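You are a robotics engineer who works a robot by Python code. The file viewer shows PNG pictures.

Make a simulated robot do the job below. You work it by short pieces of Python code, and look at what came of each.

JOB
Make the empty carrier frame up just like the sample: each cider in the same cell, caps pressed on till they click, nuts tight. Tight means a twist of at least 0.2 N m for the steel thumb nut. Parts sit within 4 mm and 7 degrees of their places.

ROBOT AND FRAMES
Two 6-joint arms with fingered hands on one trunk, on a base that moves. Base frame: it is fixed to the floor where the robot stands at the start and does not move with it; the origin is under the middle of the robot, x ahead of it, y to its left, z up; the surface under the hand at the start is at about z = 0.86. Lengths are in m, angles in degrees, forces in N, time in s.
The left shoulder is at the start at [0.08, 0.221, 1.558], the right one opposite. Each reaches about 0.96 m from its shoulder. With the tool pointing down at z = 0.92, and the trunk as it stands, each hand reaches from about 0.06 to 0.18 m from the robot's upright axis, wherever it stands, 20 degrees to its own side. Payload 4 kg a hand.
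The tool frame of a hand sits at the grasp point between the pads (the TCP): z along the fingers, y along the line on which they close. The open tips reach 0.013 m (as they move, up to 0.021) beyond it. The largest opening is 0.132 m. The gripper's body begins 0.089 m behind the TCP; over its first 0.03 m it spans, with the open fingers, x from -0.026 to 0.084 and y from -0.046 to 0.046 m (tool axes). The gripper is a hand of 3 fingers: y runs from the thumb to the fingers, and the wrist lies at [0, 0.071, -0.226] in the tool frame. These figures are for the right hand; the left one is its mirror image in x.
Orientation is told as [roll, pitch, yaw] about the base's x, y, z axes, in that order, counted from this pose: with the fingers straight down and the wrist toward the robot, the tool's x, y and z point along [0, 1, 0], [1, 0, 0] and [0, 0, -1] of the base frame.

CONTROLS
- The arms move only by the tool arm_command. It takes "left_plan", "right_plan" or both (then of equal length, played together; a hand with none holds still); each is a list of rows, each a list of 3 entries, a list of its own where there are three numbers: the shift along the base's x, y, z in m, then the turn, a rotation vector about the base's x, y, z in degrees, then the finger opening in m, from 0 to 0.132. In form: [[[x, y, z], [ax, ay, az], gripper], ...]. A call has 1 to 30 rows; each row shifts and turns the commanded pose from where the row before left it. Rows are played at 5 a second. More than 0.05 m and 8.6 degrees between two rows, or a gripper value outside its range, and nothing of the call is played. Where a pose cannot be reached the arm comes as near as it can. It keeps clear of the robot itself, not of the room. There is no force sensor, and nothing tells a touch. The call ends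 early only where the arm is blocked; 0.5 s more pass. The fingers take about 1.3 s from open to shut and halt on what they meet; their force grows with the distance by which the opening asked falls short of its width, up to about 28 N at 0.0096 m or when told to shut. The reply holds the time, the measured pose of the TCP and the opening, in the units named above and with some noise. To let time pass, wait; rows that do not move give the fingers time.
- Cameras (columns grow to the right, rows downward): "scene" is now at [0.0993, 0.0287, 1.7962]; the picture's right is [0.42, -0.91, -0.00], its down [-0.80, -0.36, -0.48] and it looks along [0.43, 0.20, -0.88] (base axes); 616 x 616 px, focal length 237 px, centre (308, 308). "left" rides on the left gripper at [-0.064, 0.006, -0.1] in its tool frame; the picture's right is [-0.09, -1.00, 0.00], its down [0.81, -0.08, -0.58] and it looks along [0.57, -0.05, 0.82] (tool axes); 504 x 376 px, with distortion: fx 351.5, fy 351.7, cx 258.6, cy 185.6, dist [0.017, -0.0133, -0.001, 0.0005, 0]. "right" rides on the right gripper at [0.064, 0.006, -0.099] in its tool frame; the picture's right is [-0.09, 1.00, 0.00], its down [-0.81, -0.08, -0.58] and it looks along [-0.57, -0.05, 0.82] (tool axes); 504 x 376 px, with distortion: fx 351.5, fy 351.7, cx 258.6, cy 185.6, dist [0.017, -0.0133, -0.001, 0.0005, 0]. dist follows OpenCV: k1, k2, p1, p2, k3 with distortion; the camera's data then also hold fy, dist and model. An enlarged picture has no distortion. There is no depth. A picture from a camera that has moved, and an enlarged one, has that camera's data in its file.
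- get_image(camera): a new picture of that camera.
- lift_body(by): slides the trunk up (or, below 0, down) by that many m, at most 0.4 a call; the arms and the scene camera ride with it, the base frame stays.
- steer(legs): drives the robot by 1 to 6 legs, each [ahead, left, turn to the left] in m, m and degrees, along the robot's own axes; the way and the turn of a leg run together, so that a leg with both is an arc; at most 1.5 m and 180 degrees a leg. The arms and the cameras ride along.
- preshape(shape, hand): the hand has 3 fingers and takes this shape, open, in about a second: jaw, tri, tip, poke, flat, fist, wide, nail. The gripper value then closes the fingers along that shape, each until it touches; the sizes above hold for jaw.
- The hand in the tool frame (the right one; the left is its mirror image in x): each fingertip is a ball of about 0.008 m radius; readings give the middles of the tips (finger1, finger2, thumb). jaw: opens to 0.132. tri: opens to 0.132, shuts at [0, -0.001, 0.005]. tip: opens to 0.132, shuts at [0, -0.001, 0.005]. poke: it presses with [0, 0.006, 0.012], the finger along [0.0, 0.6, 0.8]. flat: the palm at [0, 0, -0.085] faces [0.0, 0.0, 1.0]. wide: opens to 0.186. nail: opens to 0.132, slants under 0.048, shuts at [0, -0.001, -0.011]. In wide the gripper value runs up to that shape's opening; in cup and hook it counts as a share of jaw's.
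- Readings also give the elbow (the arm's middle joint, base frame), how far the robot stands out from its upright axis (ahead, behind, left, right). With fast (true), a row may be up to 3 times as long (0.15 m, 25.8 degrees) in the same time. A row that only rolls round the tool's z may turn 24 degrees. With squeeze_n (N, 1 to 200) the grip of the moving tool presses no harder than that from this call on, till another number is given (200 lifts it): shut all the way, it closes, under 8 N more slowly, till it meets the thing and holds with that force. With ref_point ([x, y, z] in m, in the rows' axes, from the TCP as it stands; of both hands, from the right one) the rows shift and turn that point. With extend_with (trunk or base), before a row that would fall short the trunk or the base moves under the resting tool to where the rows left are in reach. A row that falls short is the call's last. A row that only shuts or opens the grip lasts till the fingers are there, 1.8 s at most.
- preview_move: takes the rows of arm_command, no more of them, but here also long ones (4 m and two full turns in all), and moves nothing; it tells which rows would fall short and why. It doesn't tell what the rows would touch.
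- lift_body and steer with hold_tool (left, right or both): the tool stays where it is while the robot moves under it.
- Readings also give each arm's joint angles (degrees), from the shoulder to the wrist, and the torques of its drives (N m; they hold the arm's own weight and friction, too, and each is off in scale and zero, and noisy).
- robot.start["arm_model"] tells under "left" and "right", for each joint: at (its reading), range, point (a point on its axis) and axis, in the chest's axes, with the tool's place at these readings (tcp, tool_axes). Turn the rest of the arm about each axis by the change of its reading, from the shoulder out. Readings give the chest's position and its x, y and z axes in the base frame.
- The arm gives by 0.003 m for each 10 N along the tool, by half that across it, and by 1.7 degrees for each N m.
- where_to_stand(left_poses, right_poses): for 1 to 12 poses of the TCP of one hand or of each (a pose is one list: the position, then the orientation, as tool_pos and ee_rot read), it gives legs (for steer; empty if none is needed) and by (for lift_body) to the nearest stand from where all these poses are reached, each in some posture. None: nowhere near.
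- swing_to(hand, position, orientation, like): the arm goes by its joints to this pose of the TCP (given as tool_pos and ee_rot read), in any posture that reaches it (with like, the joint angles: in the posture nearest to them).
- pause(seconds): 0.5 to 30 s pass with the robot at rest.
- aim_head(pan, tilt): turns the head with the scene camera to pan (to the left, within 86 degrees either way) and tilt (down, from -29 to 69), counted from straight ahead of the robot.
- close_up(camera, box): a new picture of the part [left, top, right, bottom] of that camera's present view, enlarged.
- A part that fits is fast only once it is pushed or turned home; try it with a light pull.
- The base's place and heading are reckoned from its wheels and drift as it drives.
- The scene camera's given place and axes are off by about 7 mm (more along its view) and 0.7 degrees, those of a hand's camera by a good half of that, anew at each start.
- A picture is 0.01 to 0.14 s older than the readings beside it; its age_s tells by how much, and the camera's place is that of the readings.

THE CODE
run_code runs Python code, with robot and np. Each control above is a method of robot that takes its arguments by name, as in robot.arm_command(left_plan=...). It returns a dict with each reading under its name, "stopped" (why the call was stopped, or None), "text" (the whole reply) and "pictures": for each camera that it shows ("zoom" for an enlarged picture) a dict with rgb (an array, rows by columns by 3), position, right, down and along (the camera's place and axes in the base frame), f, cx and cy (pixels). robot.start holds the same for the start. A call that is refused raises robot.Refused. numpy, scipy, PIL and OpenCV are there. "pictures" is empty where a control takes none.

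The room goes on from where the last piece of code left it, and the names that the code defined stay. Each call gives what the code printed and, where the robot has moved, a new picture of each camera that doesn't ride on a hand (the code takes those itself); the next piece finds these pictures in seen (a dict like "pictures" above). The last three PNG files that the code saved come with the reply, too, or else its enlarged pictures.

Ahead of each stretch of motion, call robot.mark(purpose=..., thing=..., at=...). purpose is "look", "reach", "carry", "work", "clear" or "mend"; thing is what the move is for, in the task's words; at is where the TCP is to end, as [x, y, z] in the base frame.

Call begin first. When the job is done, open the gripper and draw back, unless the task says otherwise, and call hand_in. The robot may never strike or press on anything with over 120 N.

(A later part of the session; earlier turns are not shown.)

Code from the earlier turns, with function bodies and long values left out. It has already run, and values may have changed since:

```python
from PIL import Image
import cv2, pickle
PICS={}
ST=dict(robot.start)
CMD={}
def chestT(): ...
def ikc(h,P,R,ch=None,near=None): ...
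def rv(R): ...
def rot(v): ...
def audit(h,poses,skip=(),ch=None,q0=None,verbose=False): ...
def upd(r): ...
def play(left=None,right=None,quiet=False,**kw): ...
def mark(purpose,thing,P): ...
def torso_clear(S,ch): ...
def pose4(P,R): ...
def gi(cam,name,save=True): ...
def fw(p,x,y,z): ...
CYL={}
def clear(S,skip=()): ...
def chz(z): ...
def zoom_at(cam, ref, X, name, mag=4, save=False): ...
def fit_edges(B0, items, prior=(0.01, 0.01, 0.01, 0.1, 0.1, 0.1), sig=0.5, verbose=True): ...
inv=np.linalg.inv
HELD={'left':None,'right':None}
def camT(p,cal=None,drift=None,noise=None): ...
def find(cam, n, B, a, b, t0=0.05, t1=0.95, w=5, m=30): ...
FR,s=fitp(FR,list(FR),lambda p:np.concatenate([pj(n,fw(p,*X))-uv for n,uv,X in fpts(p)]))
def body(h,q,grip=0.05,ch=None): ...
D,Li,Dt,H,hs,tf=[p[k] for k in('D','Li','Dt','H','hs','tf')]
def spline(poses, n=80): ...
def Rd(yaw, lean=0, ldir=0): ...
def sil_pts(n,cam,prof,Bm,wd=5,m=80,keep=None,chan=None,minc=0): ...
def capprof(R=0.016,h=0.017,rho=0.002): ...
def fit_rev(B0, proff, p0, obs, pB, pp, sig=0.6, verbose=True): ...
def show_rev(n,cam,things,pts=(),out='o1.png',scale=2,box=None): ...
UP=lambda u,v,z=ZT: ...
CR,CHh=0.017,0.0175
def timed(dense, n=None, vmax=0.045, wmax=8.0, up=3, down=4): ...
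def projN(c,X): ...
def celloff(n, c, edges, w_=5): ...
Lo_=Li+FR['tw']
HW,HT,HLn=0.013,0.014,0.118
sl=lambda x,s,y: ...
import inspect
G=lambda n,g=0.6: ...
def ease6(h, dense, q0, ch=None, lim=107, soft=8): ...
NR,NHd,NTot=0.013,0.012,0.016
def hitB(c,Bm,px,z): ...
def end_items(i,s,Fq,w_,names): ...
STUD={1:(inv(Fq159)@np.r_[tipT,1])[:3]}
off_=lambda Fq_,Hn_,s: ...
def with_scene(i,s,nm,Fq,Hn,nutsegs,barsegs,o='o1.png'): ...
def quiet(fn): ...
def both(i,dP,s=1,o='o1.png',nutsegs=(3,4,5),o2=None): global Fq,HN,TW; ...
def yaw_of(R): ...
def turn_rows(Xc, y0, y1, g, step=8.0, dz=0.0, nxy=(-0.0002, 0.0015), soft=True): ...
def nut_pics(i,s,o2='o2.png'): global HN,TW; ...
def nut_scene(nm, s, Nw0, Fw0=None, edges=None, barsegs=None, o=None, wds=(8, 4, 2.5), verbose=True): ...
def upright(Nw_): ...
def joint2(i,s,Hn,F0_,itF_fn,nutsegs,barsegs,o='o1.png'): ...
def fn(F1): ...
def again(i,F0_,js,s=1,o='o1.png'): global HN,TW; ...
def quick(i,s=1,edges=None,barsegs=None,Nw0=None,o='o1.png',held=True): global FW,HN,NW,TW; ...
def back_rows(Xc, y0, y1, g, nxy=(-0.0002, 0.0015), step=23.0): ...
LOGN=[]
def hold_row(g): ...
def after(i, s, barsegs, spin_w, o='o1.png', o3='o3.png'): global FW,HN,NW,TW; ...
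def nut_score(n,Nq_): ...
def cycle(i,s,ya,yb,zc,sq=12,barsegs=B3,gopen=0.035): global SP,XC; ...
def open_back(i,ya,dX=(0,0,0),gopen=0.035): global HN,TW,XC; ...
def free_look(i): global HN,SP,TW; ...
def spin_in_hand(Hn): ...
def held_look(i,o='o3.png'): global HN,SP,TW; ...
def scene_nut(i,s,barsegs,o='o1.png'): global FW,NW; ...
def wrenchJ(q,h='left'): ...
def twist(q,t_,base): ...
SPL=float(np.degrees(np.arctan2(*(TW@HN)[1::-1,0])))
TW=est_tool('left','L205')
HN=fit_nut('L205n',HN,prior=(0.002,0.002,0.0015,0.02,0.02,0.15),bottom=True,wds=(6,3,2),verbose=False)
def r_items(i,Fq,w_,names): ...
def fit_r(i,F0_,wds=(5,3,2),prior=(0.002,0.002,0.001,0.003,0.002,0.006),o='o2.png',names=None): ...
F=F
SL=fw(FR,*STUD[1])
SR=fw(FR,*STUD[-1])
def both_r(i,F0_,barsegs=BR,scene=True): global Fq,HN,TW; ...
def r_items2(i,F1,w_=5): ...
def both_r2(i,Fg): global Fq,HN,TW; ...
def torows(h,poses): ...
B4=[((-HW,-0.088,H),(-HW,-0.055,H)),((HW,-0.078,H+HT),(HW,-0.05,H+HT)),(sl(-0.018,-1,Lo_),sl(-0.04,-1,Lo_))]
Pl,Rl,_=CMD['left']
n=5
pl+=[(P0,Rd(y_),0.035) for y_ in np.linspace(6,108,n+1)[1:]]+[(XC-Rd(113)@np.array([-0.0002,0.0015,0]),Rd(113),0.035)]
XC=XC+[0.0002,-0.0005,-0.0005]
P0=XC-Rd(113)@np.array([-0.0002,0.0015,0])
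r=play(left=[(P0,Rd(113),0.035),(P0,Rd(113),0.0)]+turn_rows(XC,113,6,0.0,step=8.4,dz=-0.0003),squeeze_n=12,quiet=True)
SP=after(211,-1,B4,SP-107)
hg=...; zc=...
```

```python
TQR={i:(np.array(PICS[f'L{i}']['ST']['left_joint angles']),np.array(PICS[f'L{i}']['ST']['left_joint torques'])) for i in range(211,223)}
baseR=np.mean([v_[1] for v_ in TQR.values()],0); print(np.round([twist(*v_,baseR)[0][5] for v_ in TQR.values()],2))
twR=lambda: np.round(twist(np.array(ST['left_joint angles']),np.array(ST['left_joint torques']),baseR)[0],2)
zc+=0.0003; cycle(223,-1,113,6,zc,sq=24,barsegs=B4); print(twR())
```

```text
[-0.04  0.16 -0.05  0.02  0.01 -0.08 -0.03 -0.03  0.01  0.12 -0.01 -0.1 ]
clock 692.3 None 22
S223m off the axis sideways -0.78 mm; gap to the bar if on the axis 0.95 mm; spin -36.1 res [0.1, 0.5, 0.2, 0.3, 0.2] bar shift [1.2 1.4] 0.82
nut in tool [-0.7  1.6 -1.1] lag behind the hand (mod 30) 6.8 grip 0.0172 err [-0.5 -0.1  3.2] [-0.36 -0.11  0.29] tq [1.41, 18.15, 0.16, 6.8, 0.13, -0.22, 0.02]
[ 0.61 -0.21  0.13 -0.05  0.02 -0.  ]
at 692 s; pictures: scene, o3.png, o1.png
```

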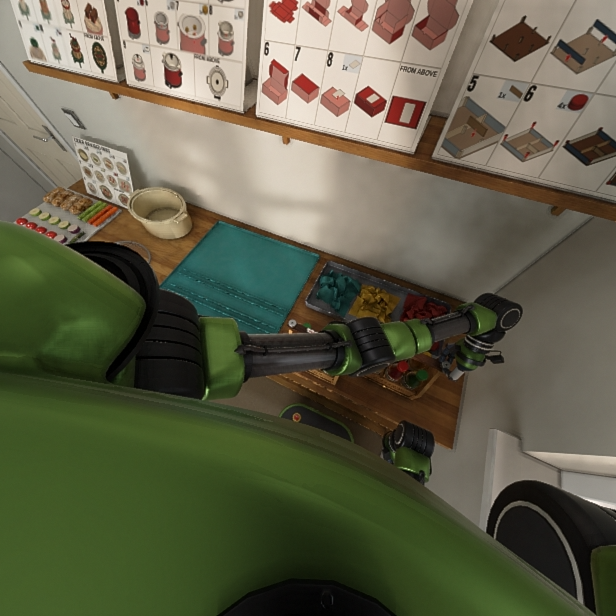

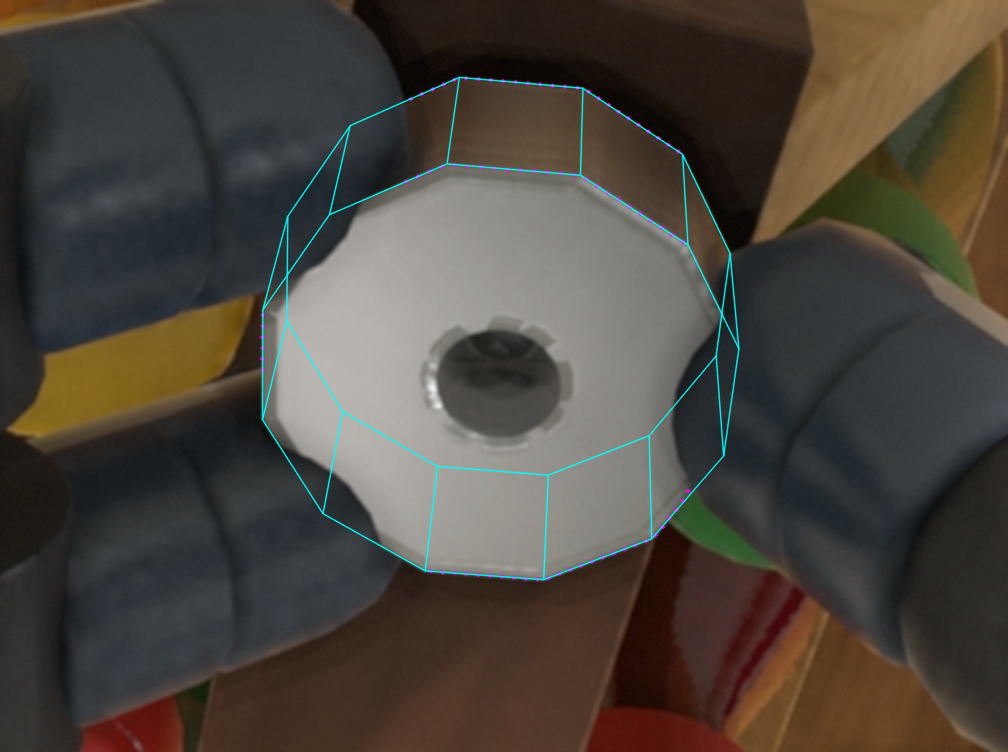

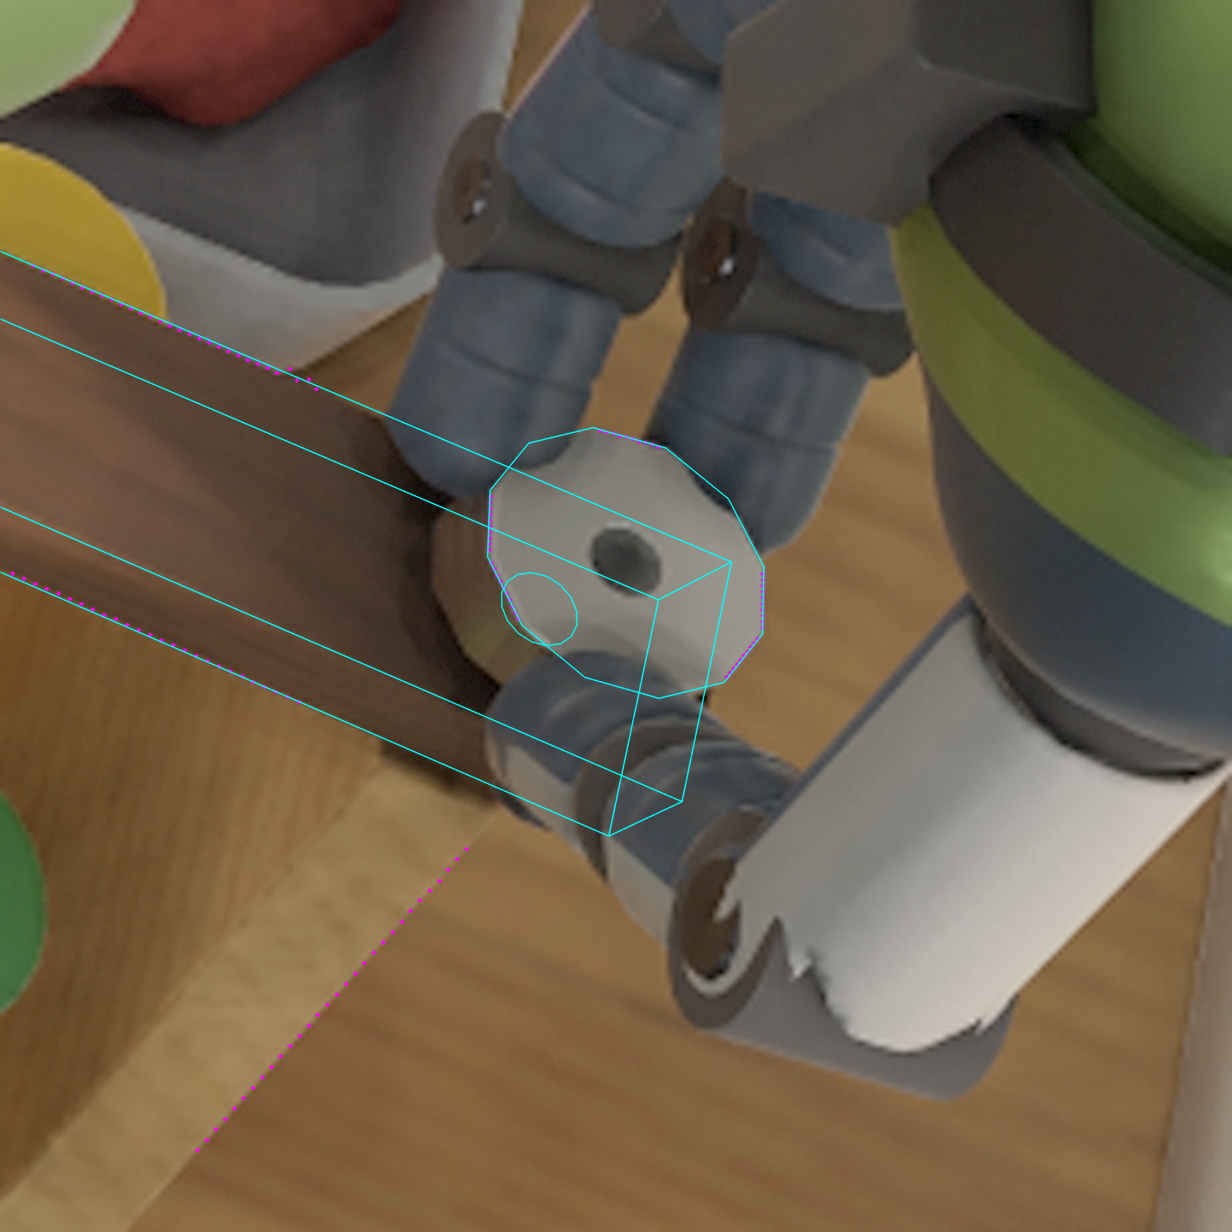

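```python
XC[2]=CMD['left'][0][2]; open_back(224,113,dX=(-0.0002,0.0,-0.0002))
r=play(left=[hold_row(0.0)]+turn_rows(XC,113,58,0.0,step=8.4),squeeze_n=200,quiet=True); lag=held_look(225)
for i,(ya,yb) in((226,(58,32)),(227,(32,6))):
    sp1=SP; r=play(left=turn_rows(XC,ya,yb,0.0,step=8.4),quiet=True); lag=held_look(i); print('nut turned',round((sp1-SP+3)%30-3,1),np.round((TW[:3,3]-CMD['left'][0])*1000,1))
    if lag>17: break
if i==227: print(twR()); r=robot.pause(seconds=0.5); upd(r); print(twR())
gi('scene',f'S{i}',False); zoom_at('scene',f'S{i}',SR+[-0.004,0,0.005],f'S{i}m',mag=30); scene_nut(i,-1,B4)
```

```text
L224 tcp [ 0.5136 -0.2936  1.1053] err mm [-1.1  0.6  3.7] rot [ 0.23 -0.18  0.11]
shift mm [ 0.8  0.4 -0.2] turn [ 0.13 -0.11 -0.18] sd [0.  0.  0.1] [0.12 0.12 0.22] res px [0.05, 0.03, 1.98, 0.25, 0.36, 0.38, 0.38, 0.58, 0.59, 1.86, 0.05, 0.52, 0.02, 0.02, 0.24, 0.04]
nut in tool [-0.68  1.01 -0.81] world [ 0.5139 -0.293   1.1047] spin change -0.2 tq [-0.43, 14.35, 0.23, 7.27, 0.0, 0.32, 0.07]
225 yaw 58.4 nut lagged 13.4 in tool [-1.9  1.5 -1.2] grip 0.0191 [[-0.0121, 0.0174, 0.0055], [0.0114, 0.0136, 0.0039], [0.0001, -0.016, 0.0022]] tq [1.84, 18.42, 0.29, 7.58, 0.63, 0.42, -0.46]
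226 yaw 32.9 nut lagged 11.4 in tool [-2.4  1.7 -1.8] grip 0.0183 [[-0.012, 0.0161, 0.0046], [0.0123, 0.0118, 0.0039], [0.0001, -0.016, 0.0022]] tq [-0.1, 19.0, 0.1, 7.17, 0.73, 0.35, -0.71]
nut turned 14.2 [-1.   0.7  1.9]
227 yaw 6.8 nut lagged 8.0 in tool [-2.8  2.1 -1.9] grip 0.0182 [[-0.0125, 0.0171, 0.0051], [0.0118, 0.0111, 0.0036], [0.0001, -0.016, 0.0022]] tq [-2.67, 19.66, 0.0, 6.93, 1.05, 0.32, -0.88]
nut turned 18.0 [-0.6  2.   2.4]
[-1.23 -6.15 -0.95  0.01 -0.02 -0.61]
[-0.81 -6.29 -0.29 -0.05  0.02 -0.63]
S227m off the axis sideways -0.73 mm; gap to the bar if on the axis 0.82 mm; spin -170.4 res [0.2, 0.2, 0.2, 0.2, 0.4, 0.2] bar shift [1.4 1.2] 0.83
at 701 s; pictures: scene, o3.png, o1.png
```

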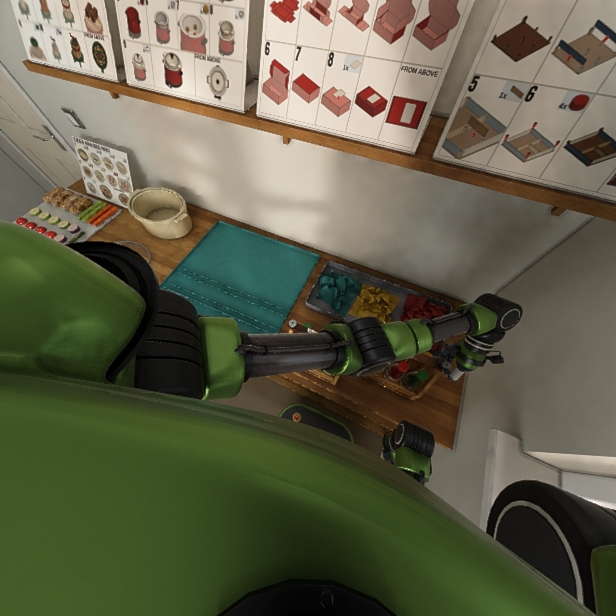

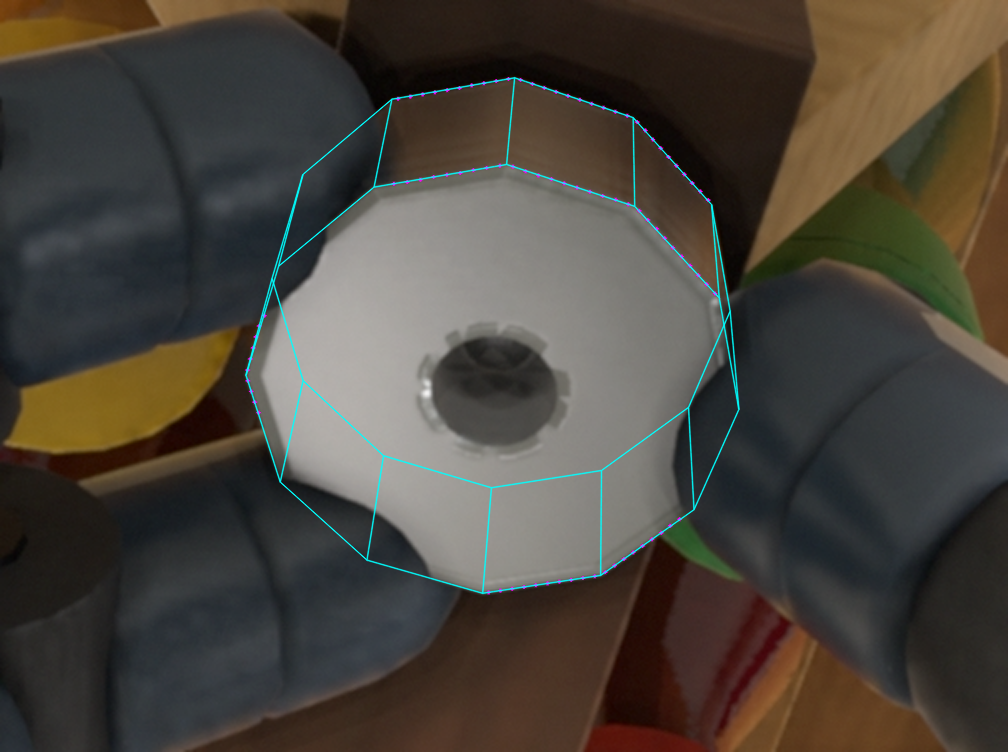

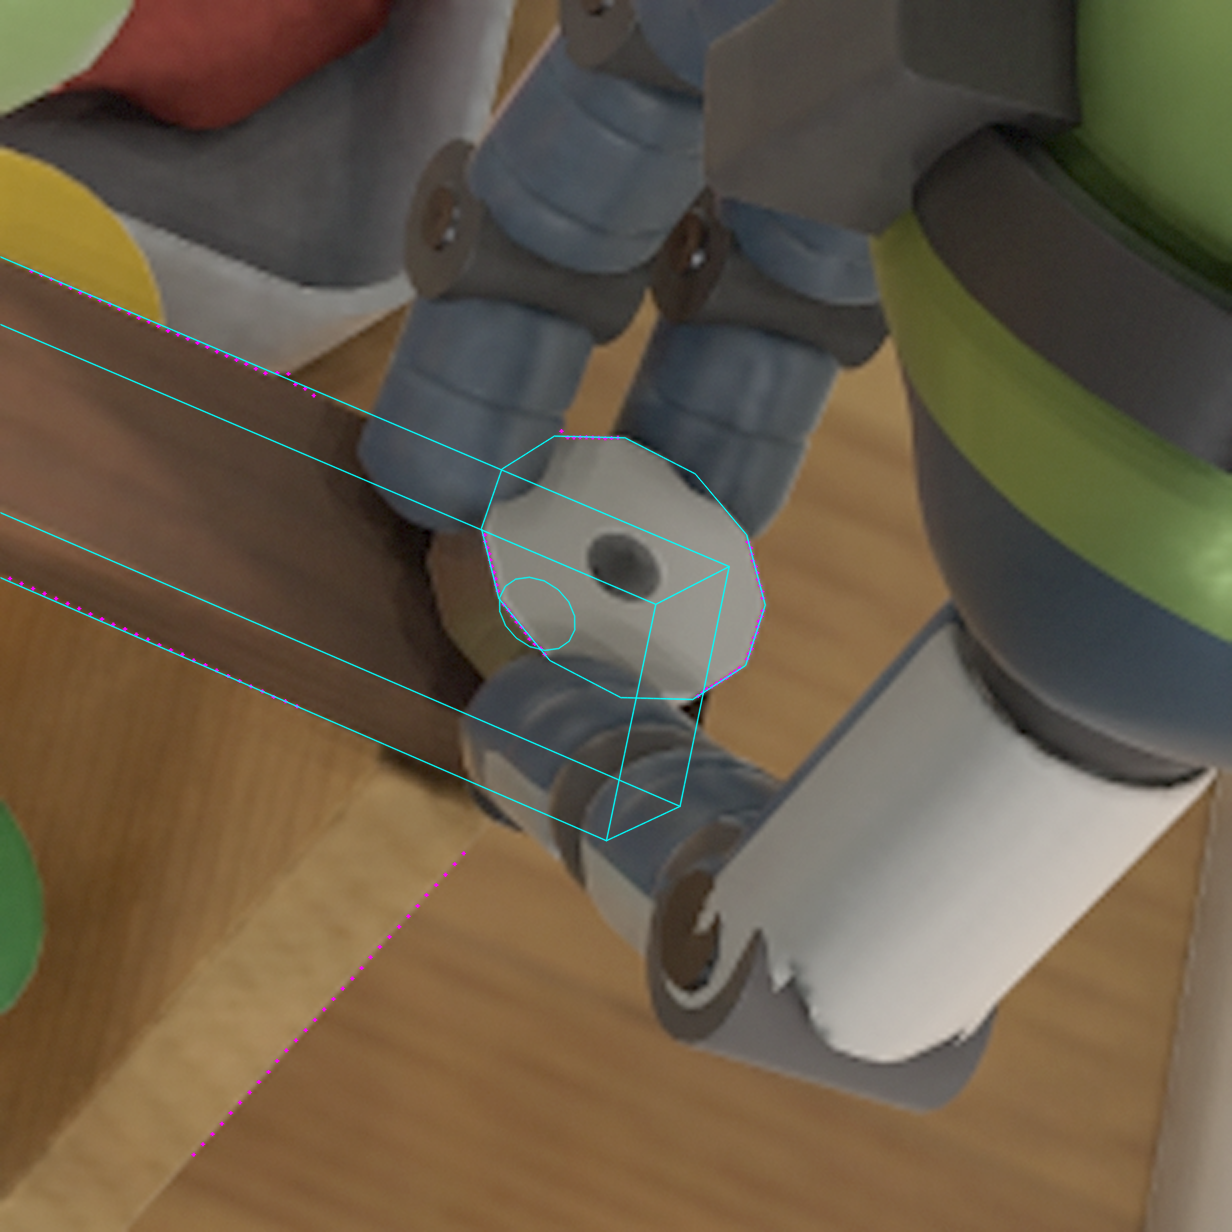

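```python
HELD['left']=None; Pl,Rl,_=CMD['left']; CYL['nutR']=(SR[0],SR[1],0.013,1.088,1.1055); g_=0.042
Pe=np.array([0.50,0.33,1.13])
d_=spline([(Pl,Rl,g_),(Pl+[0,0.001,0.015],Rd(14),g_),(Pl+[0.002,0.014,0.036],Rd(30),g_),(np.array([0.525,-0.14,1.16]),Rd(70),g_),(np.array([0.53,0.08,1.165]),Rd(110),g_),(Pe,Rd(150),g_)],200)
e_=ease6('left',d_,np.array(ST['left_joint angles']),None,lim=112.5,soft=1.0); print(max(round(float(np.linalg.norm(rv(a[1]@b[1].T))),1) for a,b in zip(d_,e_)))
pl=timed(e_,vmax=0.044,wmax=8.2,up=2,down=3); q=audit('left',pl[3:]); print([clear(body('left',ikc('left',p[0],p[1]),g_),('frame','bar'))[:2] for p in pl[:4]],min(torso_clear(body('left',ikc('left',p[0],p[1]),g_),chestT()) for p in pl))
print(robot.preview_move(left_plan=torows('left',[hold_row(g_)]+pl))['text'][:60])
```

```text
0.0
left 19 rows; joint margin (np.float64(7.1), 0) max dq 24.1 clear ((0.02, 'nutR', 26), 0) q end [ 29.  -3.   0. 126.  34. -97. 134.]
[(0.007, 'nutR'), (0.008, 'nutR'), (0.013, 'nutR'), (0.02, 'nutR')] 0.0008017795684086421
every row is in reach
left fingertips at the last pose, as n
at 701 s; pictures: scene
```

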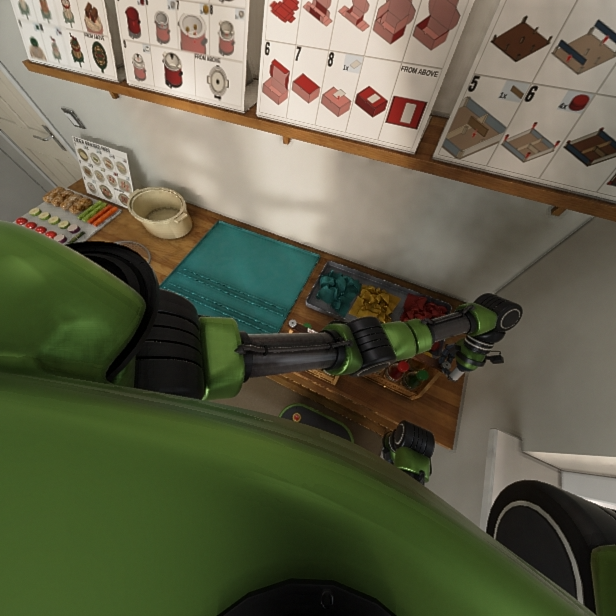

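```python
Pe=np.array([0.59,0.31,1.13])
d_=spline([(Pl,Rl,g_),(Pl+[0,0.001,0.015],Rd(14),g_),(Pl+[0.004,0.013,0.036],Rd(30),g_),(np.array([0.565,-0.14,1.155]),Rd(70),g_),(np.array([0.595,0.08,1.155]),Rd(108),g_),(Pe,Rd(140),g_)],200)
e_=ease6('left',d_,np.array(ST['left_joint angles']),None,lim=112.5,soft=1.0); pl=timed(e_,vmax=0.044,wmax=8.2,up=2,down=3); q=audit('left',pl[3:]); tc=min(torso_clear(body('left',ikc('left',p[0],p[1]),g_),chestT()) for p in pl); print(tc); assert q is not None and tc>0.01
mark('clear','thumb nut',Pe); r=play(left=[hold_row(g_)],quiet=True); sp1=SP; free_look(228); assert np.linalg.norm(HN[:2,3])<0.004
r=play(left=pl); print(r['stopped'])
gi('scene','S229',False); zoom_at('scene','S229',fw(FR,0,0,0.12),'S229f',mag=5.2); zoom_at('scene','S229',np.array([0.445,0.10,0.985]),'S229s',mag=5.2)
Image.fromarray(np.hstack([G('S229s',0.7),G('S229f',0.7)])).save('o2.png')
```

```text
left 18 rows; joint margin (np.float64(7.5), 0) max dq 24.4 clear ((0.019, 'nutR', 26), 0) q end [ 21.   9.   0. 111.  35. -96. 131.]
0.030914981665164105
L228 tcp [ 0.512  -0.2903  1.1041] err mm [-0.8  2.4  2.5] rot [-0.02  0.08  0.01]
shift mm [-0.9  1.   0.9] turn [-0.06  0.14  1.09] sd [0.  0.  0.1] [0.09 0.13 0.21] res px [0.35, 0.22, 0.06, 0.24, 0.24, 0.11, 0.02, 0.09, 0.04, 0.07, 0.03, 0.14, 0.14, 0.13, 0.08, 0.1]
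nut in tool [-0.99  2.39 -1.87] world [ 0.5141 -0.293   1.106 ] spin change 1.1 tq [0.05, 18.79, 0.48, 5.85, 0.4, -0.16, -0.02]
left P [0.5896 0.3117 1.1332] rpy [ -0.2  -0.2 140. ] err mm [-0.4  1.7  3.2] rot [ 0.3  0.  -0. ] grip 0.0417 q [21.1, 8.4, 0.0, 113.1, 34.4, -97.7, 131.2] tq [-0.62, 9.25, 0.08, 5.73, 0.36, 0.24, 0.07]
None
at 708 s; pictures: scene, o1.png, o2.png
```

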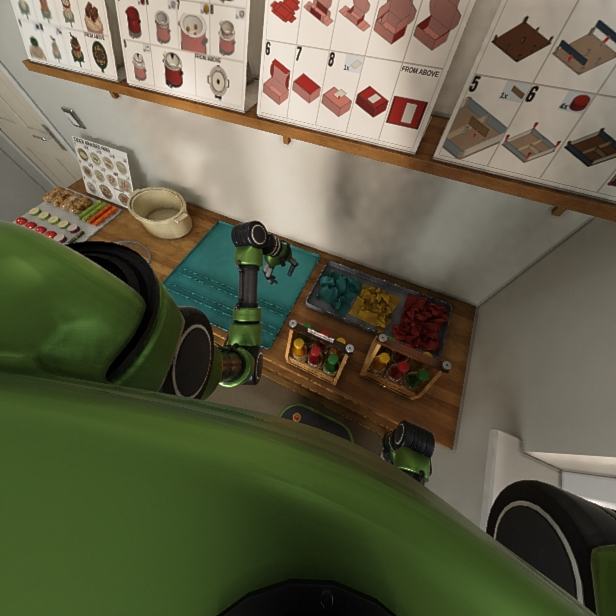

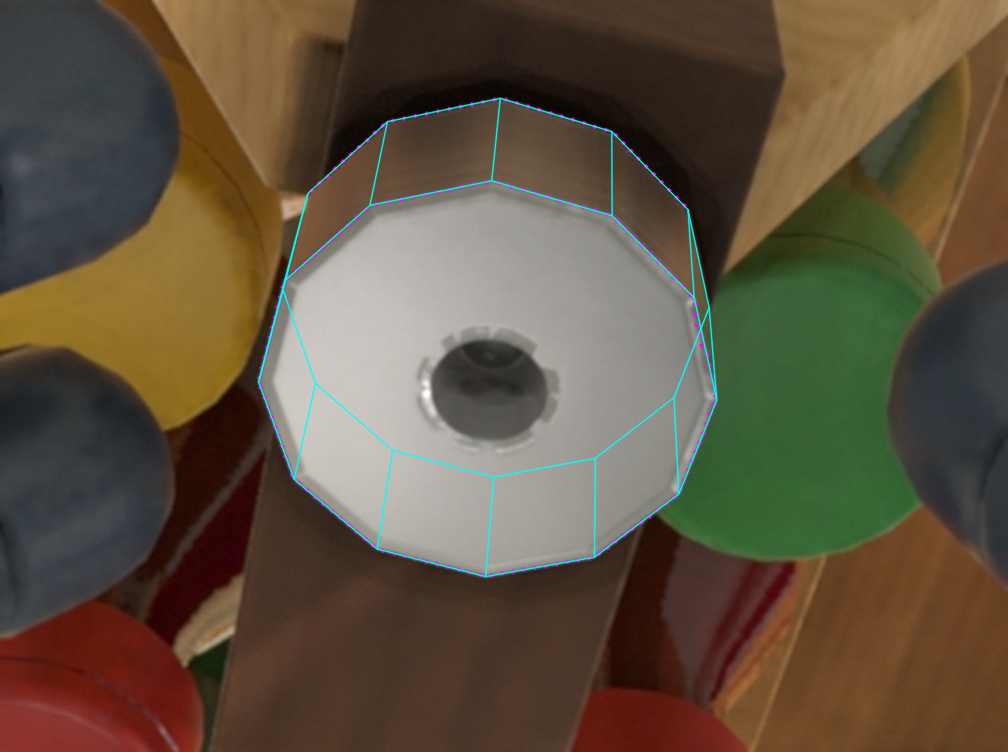

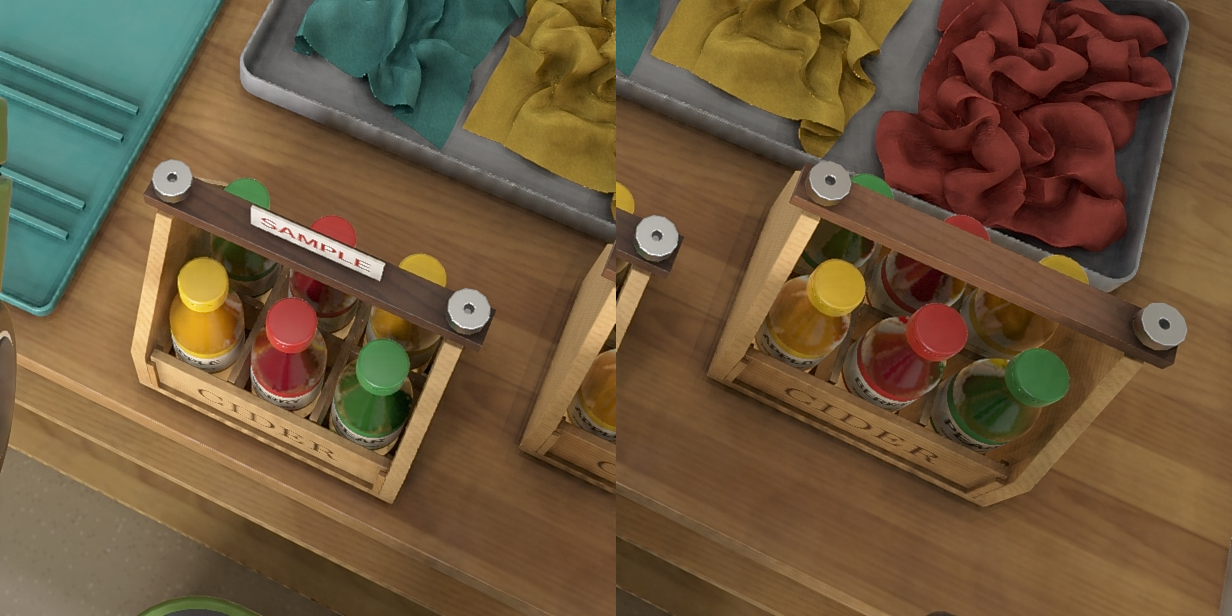

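```python
zoom_at('scene','S229',SL+[-0.004,0,0.0],'S229l',mag=15); zoom_at('scene','S229',SR+[-0.004,0,0.0],'S229r',mag=15)
zoom_at('scene','S229',np.array([0.444,0.201,1.098]),'S229sl',mag=15); zoom_at('scene','S229',np.array([0.444,-0.003,1.098]),'S229sr',mag=15)
Image.fromarray(np.vstack([np.hstack([G('S229sl',0.7),G('S229sr',0.7)]),np.hstack([G('S229l',0.7),G('S229r',0.7)])])).save('o1.png')
zoom_at('scene','S229',fw(FR,-0.04,0,0.08),'S229g',mag=7); zoom_at('scene','S229',np.array([0.405,0.10,0.945]),'S229h',mag=7)
Image.fromarray(np.hstack([cv2.resize(G(n_,0.6),None,fx=1.5,fy=1.5,interpolation=cv2.INTER_CUBIC) for n_ in('S229h','S229g')])).save('o2.png')
zoom_at('scene','S229',np.array([0.65,0.55,0.87]),'S229t',mag=2.2); Image.fromarray(G('S229t',0.7)).save('o3.png')
N0=pose4(fw(FR,*STUD[1][:2],H+HT+NTot),rot([0,0,SPL])); nut_scene('S229l',1,N0,barsegs=[((-HW,0.116,H),(-HW,0.105,H)),((-HW,0.085,H),(-HW,0.04,H)),((HW,0.06,H+HT),(HW,0.04,H+HT)),((-HW*0.85,HLn,H),(HW*0.3,HLn,H))],edges=list(range(12)));
print('left nut was',SPL-np.degrees(FR['psi']))
```

```text
S229l off the axis sideways -0.09 mm; gap to the bar if on the axis -0.51 mm; spin -41.4 res [0.8, 0.4, 0.5, 0.2, 0.4, 0.1, 0.8, 0.9, 0.6, 0.2, 0.2, 0.2] bar shift [0.6 0.3] -0.3
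left nut was -42.072126339138784
at 708 s; pictures: o1.png, o2.png, o3.png
```

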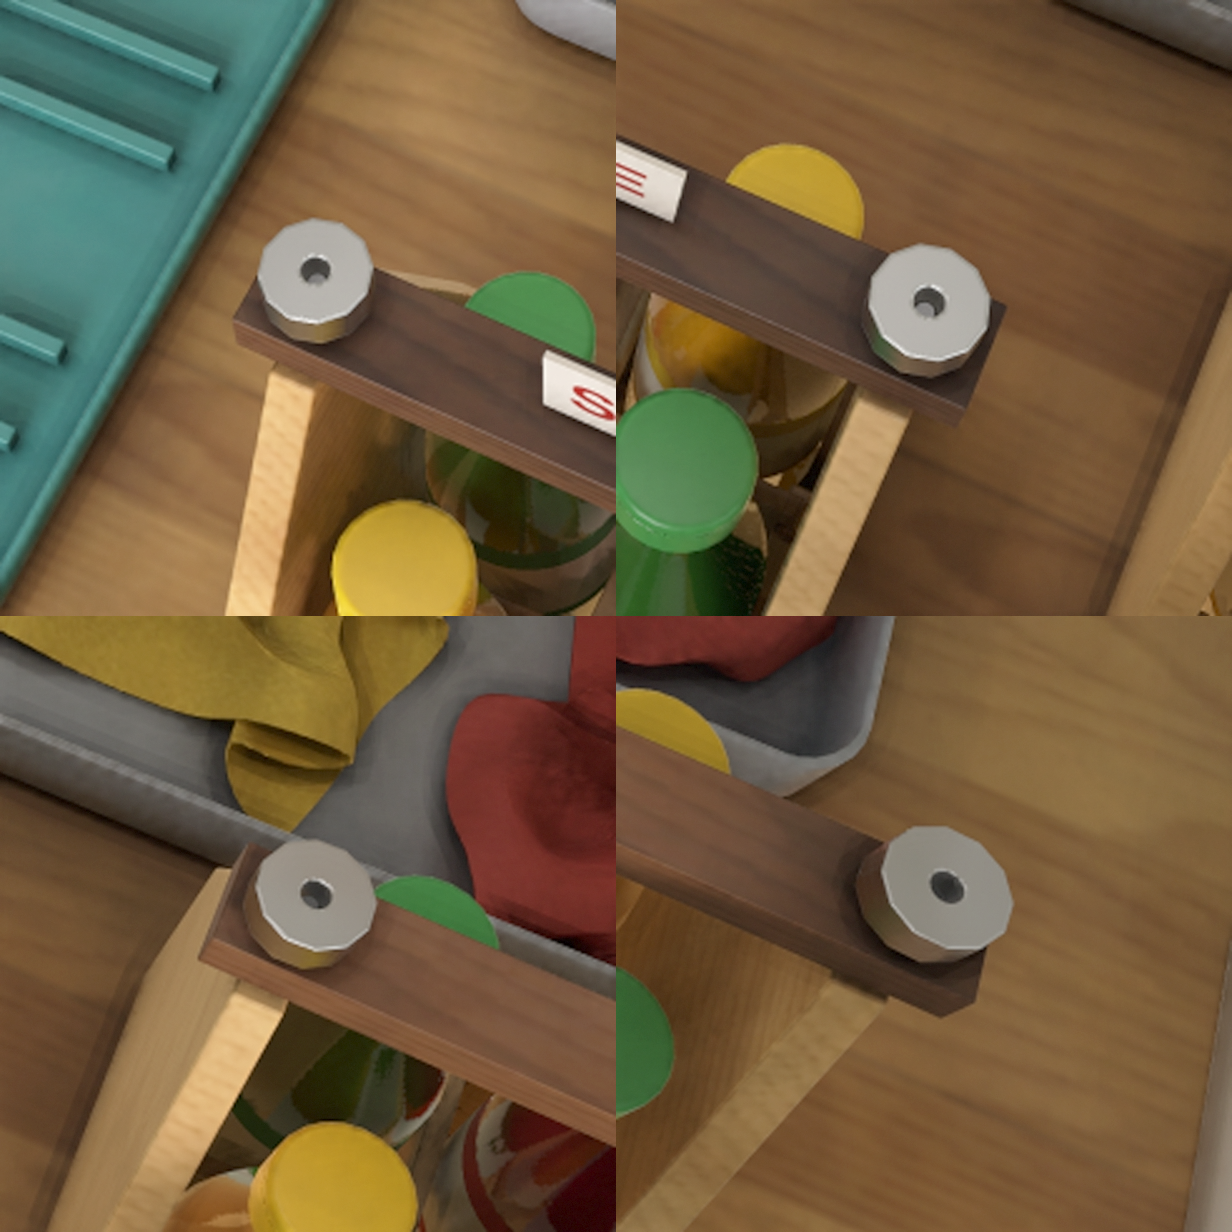

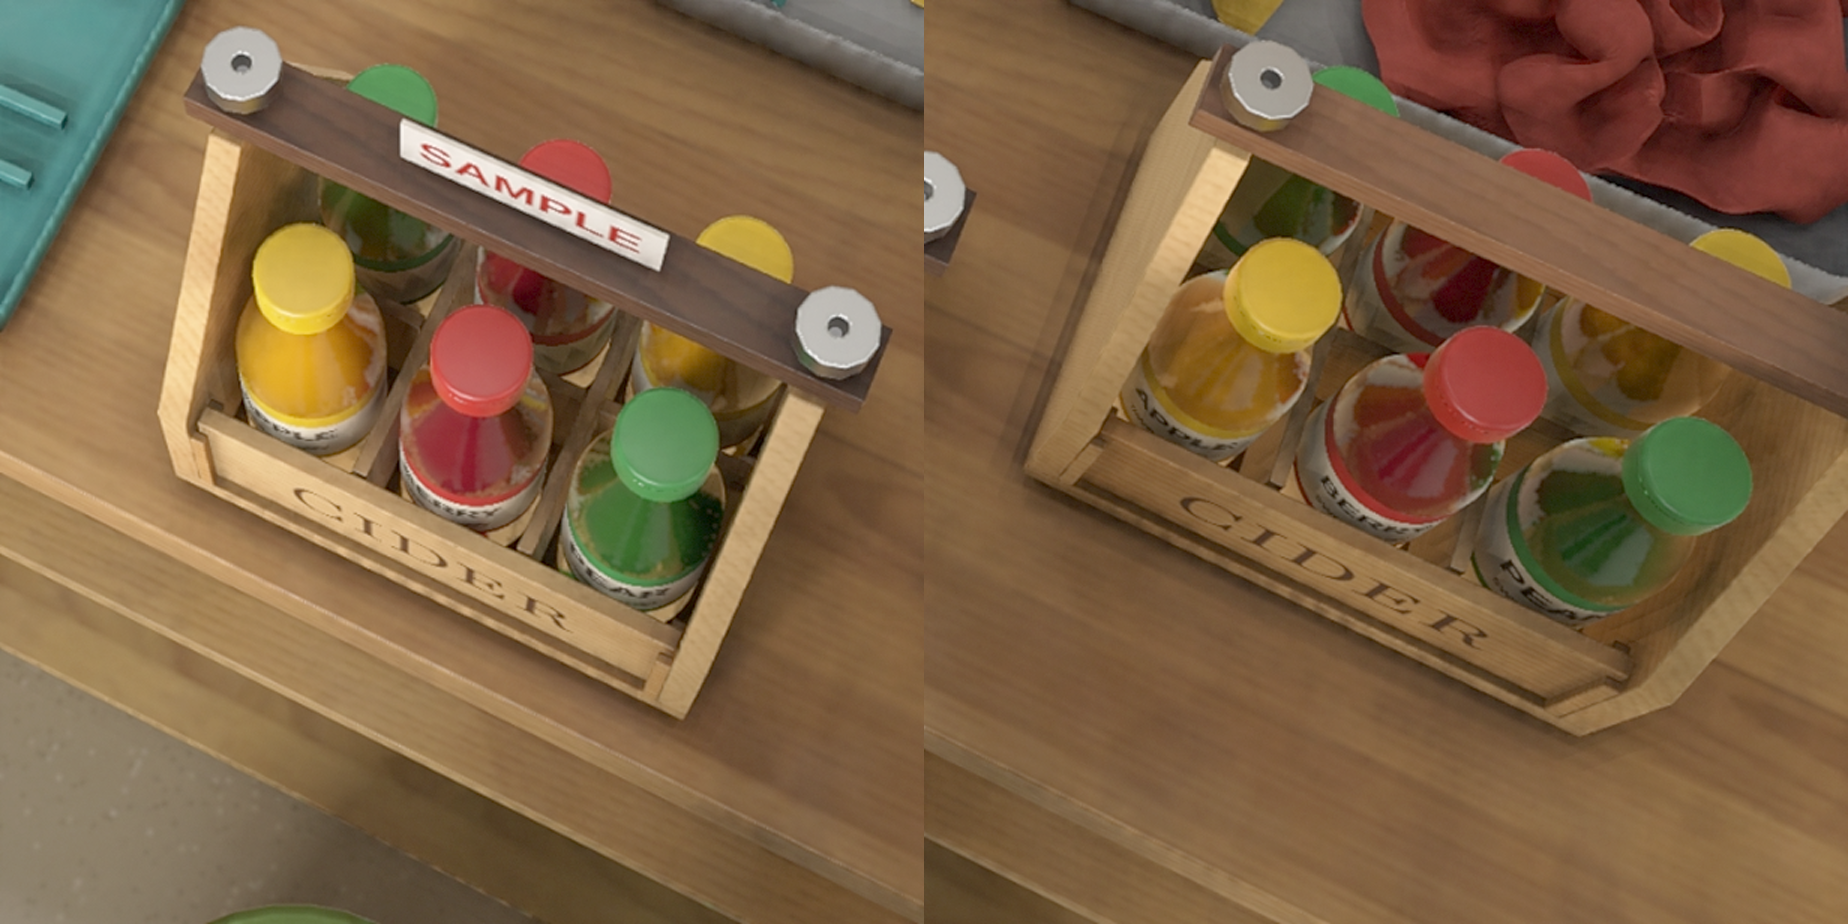

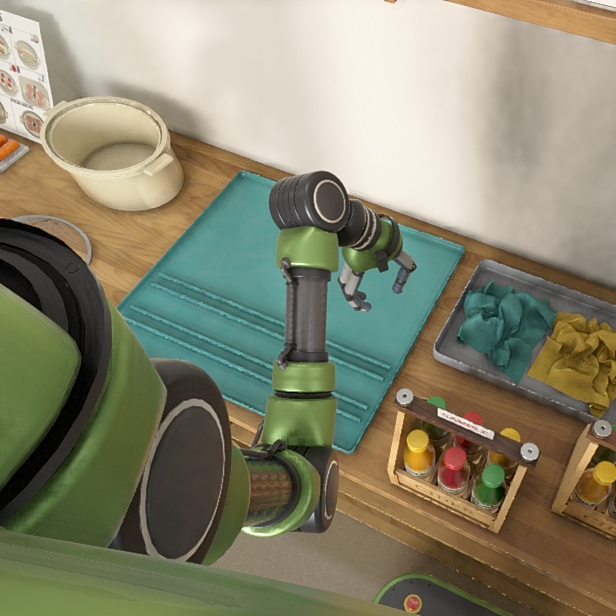

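```python
c=camT('S229f'); th=[]
Fw=F
for w_ in(4,2):
    it=[find(c,'S229f',Fw,a,b,0,1,w_) for a,b in [((-HW,0.085,H),(-HW,0.0,H)),((-HW,0.0,H),(-HW,-0.085,H)),((HW,0.06,H+HT),(HW,-0.08,H+HT)),((-HW*0.8,HLn,H),(HW*0.6,HLn,H)),(sl(-0.02,-1,Lo_),sl(-0.06,-1,Lo_)),(sl(-0.02,1,Li),sl(-0.06,1,Li))]]; Fw=fit_edges(F,it,prior=(0.003,0.003,1e-5,1e-4,1e-4,0.01),verbose=w_==2)
for k_,col in(('pFL','y'),('pFM','r'),('pFR','g'),('pBL','g'),('pBM','r'),('pBR','y')):
    u_,v_=CYL[k_][:2]; B0=UP(u_,v_,1.0375-CHh); Bc=B0
    barpoly=np.array([projN(c,(Fw@[x_,y_,z_,1])[:3]) for x_,y_,z_ in((HW+0.002,0.12,H+HT),(HW+0.002,-0.12,H+HT),(-HW-0.002,-0.12,H),(-HW-0.002,0.12,H))],np.float32)
    top=projN(c,np.array([u_,v_,1.0375])); keep=lambda p: cv2.pointPolygonTest(barpoly,(float(p[0]),float(p[1])),False)<0 and p[1]<top[1]+8
    for wd in(5,2.5):
        E=sil_pts('S229f',c,capprof(CR,CHh),Bc,wd,m=80,keep=keep); Bc,_=fit_rev(B0,capprof,(CR,CHh),[(c,E)],(0.003,0.003,0.0001,1e-4,1e-4,1e-4),(1e-4,1e-4),verbose=False)
    th.append((capprof(CR,CHh),Bc)); print(k_,'now in frame mm',np.round((inv(Fw)@Bc)[:2,3]*1000,1),'when set',np.round((inv(F)@B0)[:2,3]*1000,1))
show_rev('S229f',c,th,out='o1.png',scale=2); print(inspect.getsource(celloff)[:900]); print(ST['left_grip_width'],ST['right_grip_width'])
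```

```text
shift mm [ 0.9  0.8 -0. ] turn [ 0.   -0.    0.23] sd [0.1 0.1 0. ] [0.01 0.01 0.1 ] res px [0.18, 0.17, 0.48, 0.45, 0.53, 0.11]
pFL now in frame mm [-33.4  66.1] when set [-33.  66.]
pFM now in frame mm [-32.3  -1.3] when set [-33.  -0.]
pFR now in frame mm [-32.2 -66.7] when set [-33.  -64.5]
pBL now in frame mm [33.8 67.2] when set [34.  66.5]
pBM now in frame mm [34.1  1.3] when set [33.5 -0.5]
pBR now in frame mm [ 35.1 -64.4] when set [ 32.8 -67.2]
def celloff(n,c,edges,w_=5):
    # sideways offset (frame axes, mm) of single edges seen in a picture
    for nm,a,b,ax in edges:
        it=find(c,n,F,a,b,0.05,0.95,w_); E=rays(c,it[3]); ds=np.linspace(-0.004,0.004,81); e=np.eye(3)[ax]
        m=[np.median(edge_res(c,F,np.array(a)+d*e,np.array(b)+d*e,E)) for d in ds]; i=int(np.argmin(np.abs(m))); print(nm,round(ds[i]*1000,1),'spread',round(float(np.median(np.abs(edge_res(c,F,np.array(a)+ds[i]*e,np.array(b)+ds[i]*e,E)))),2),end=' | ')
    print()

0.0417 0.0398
at 708 s; pictures: o1.png
```

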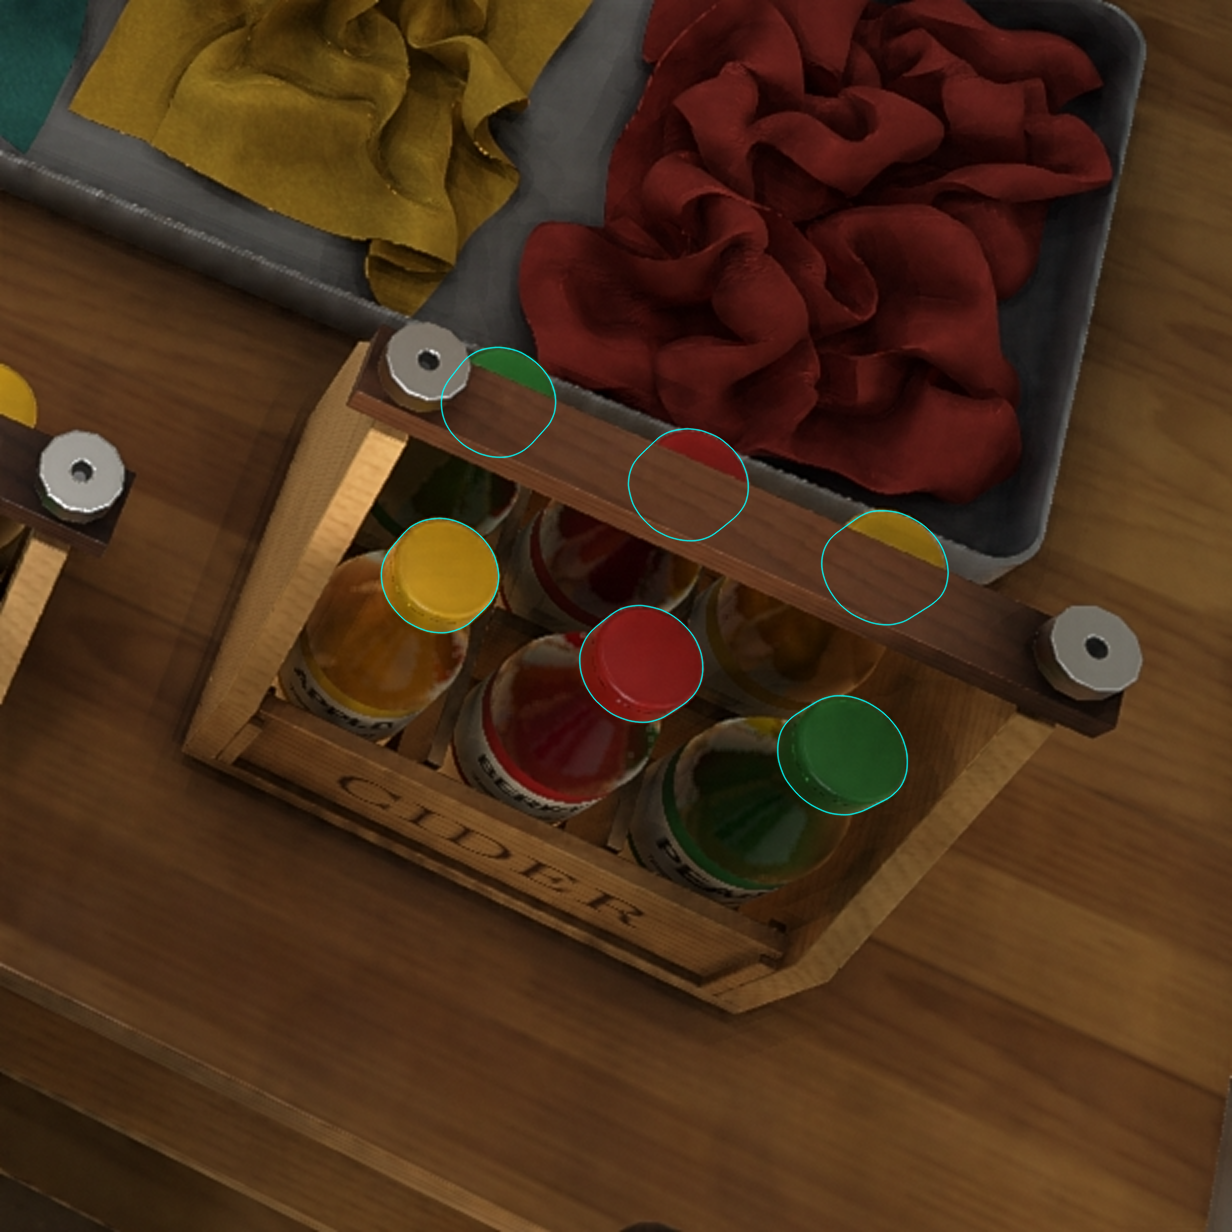

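Request:
hand_in()

```text
Handed in.
```

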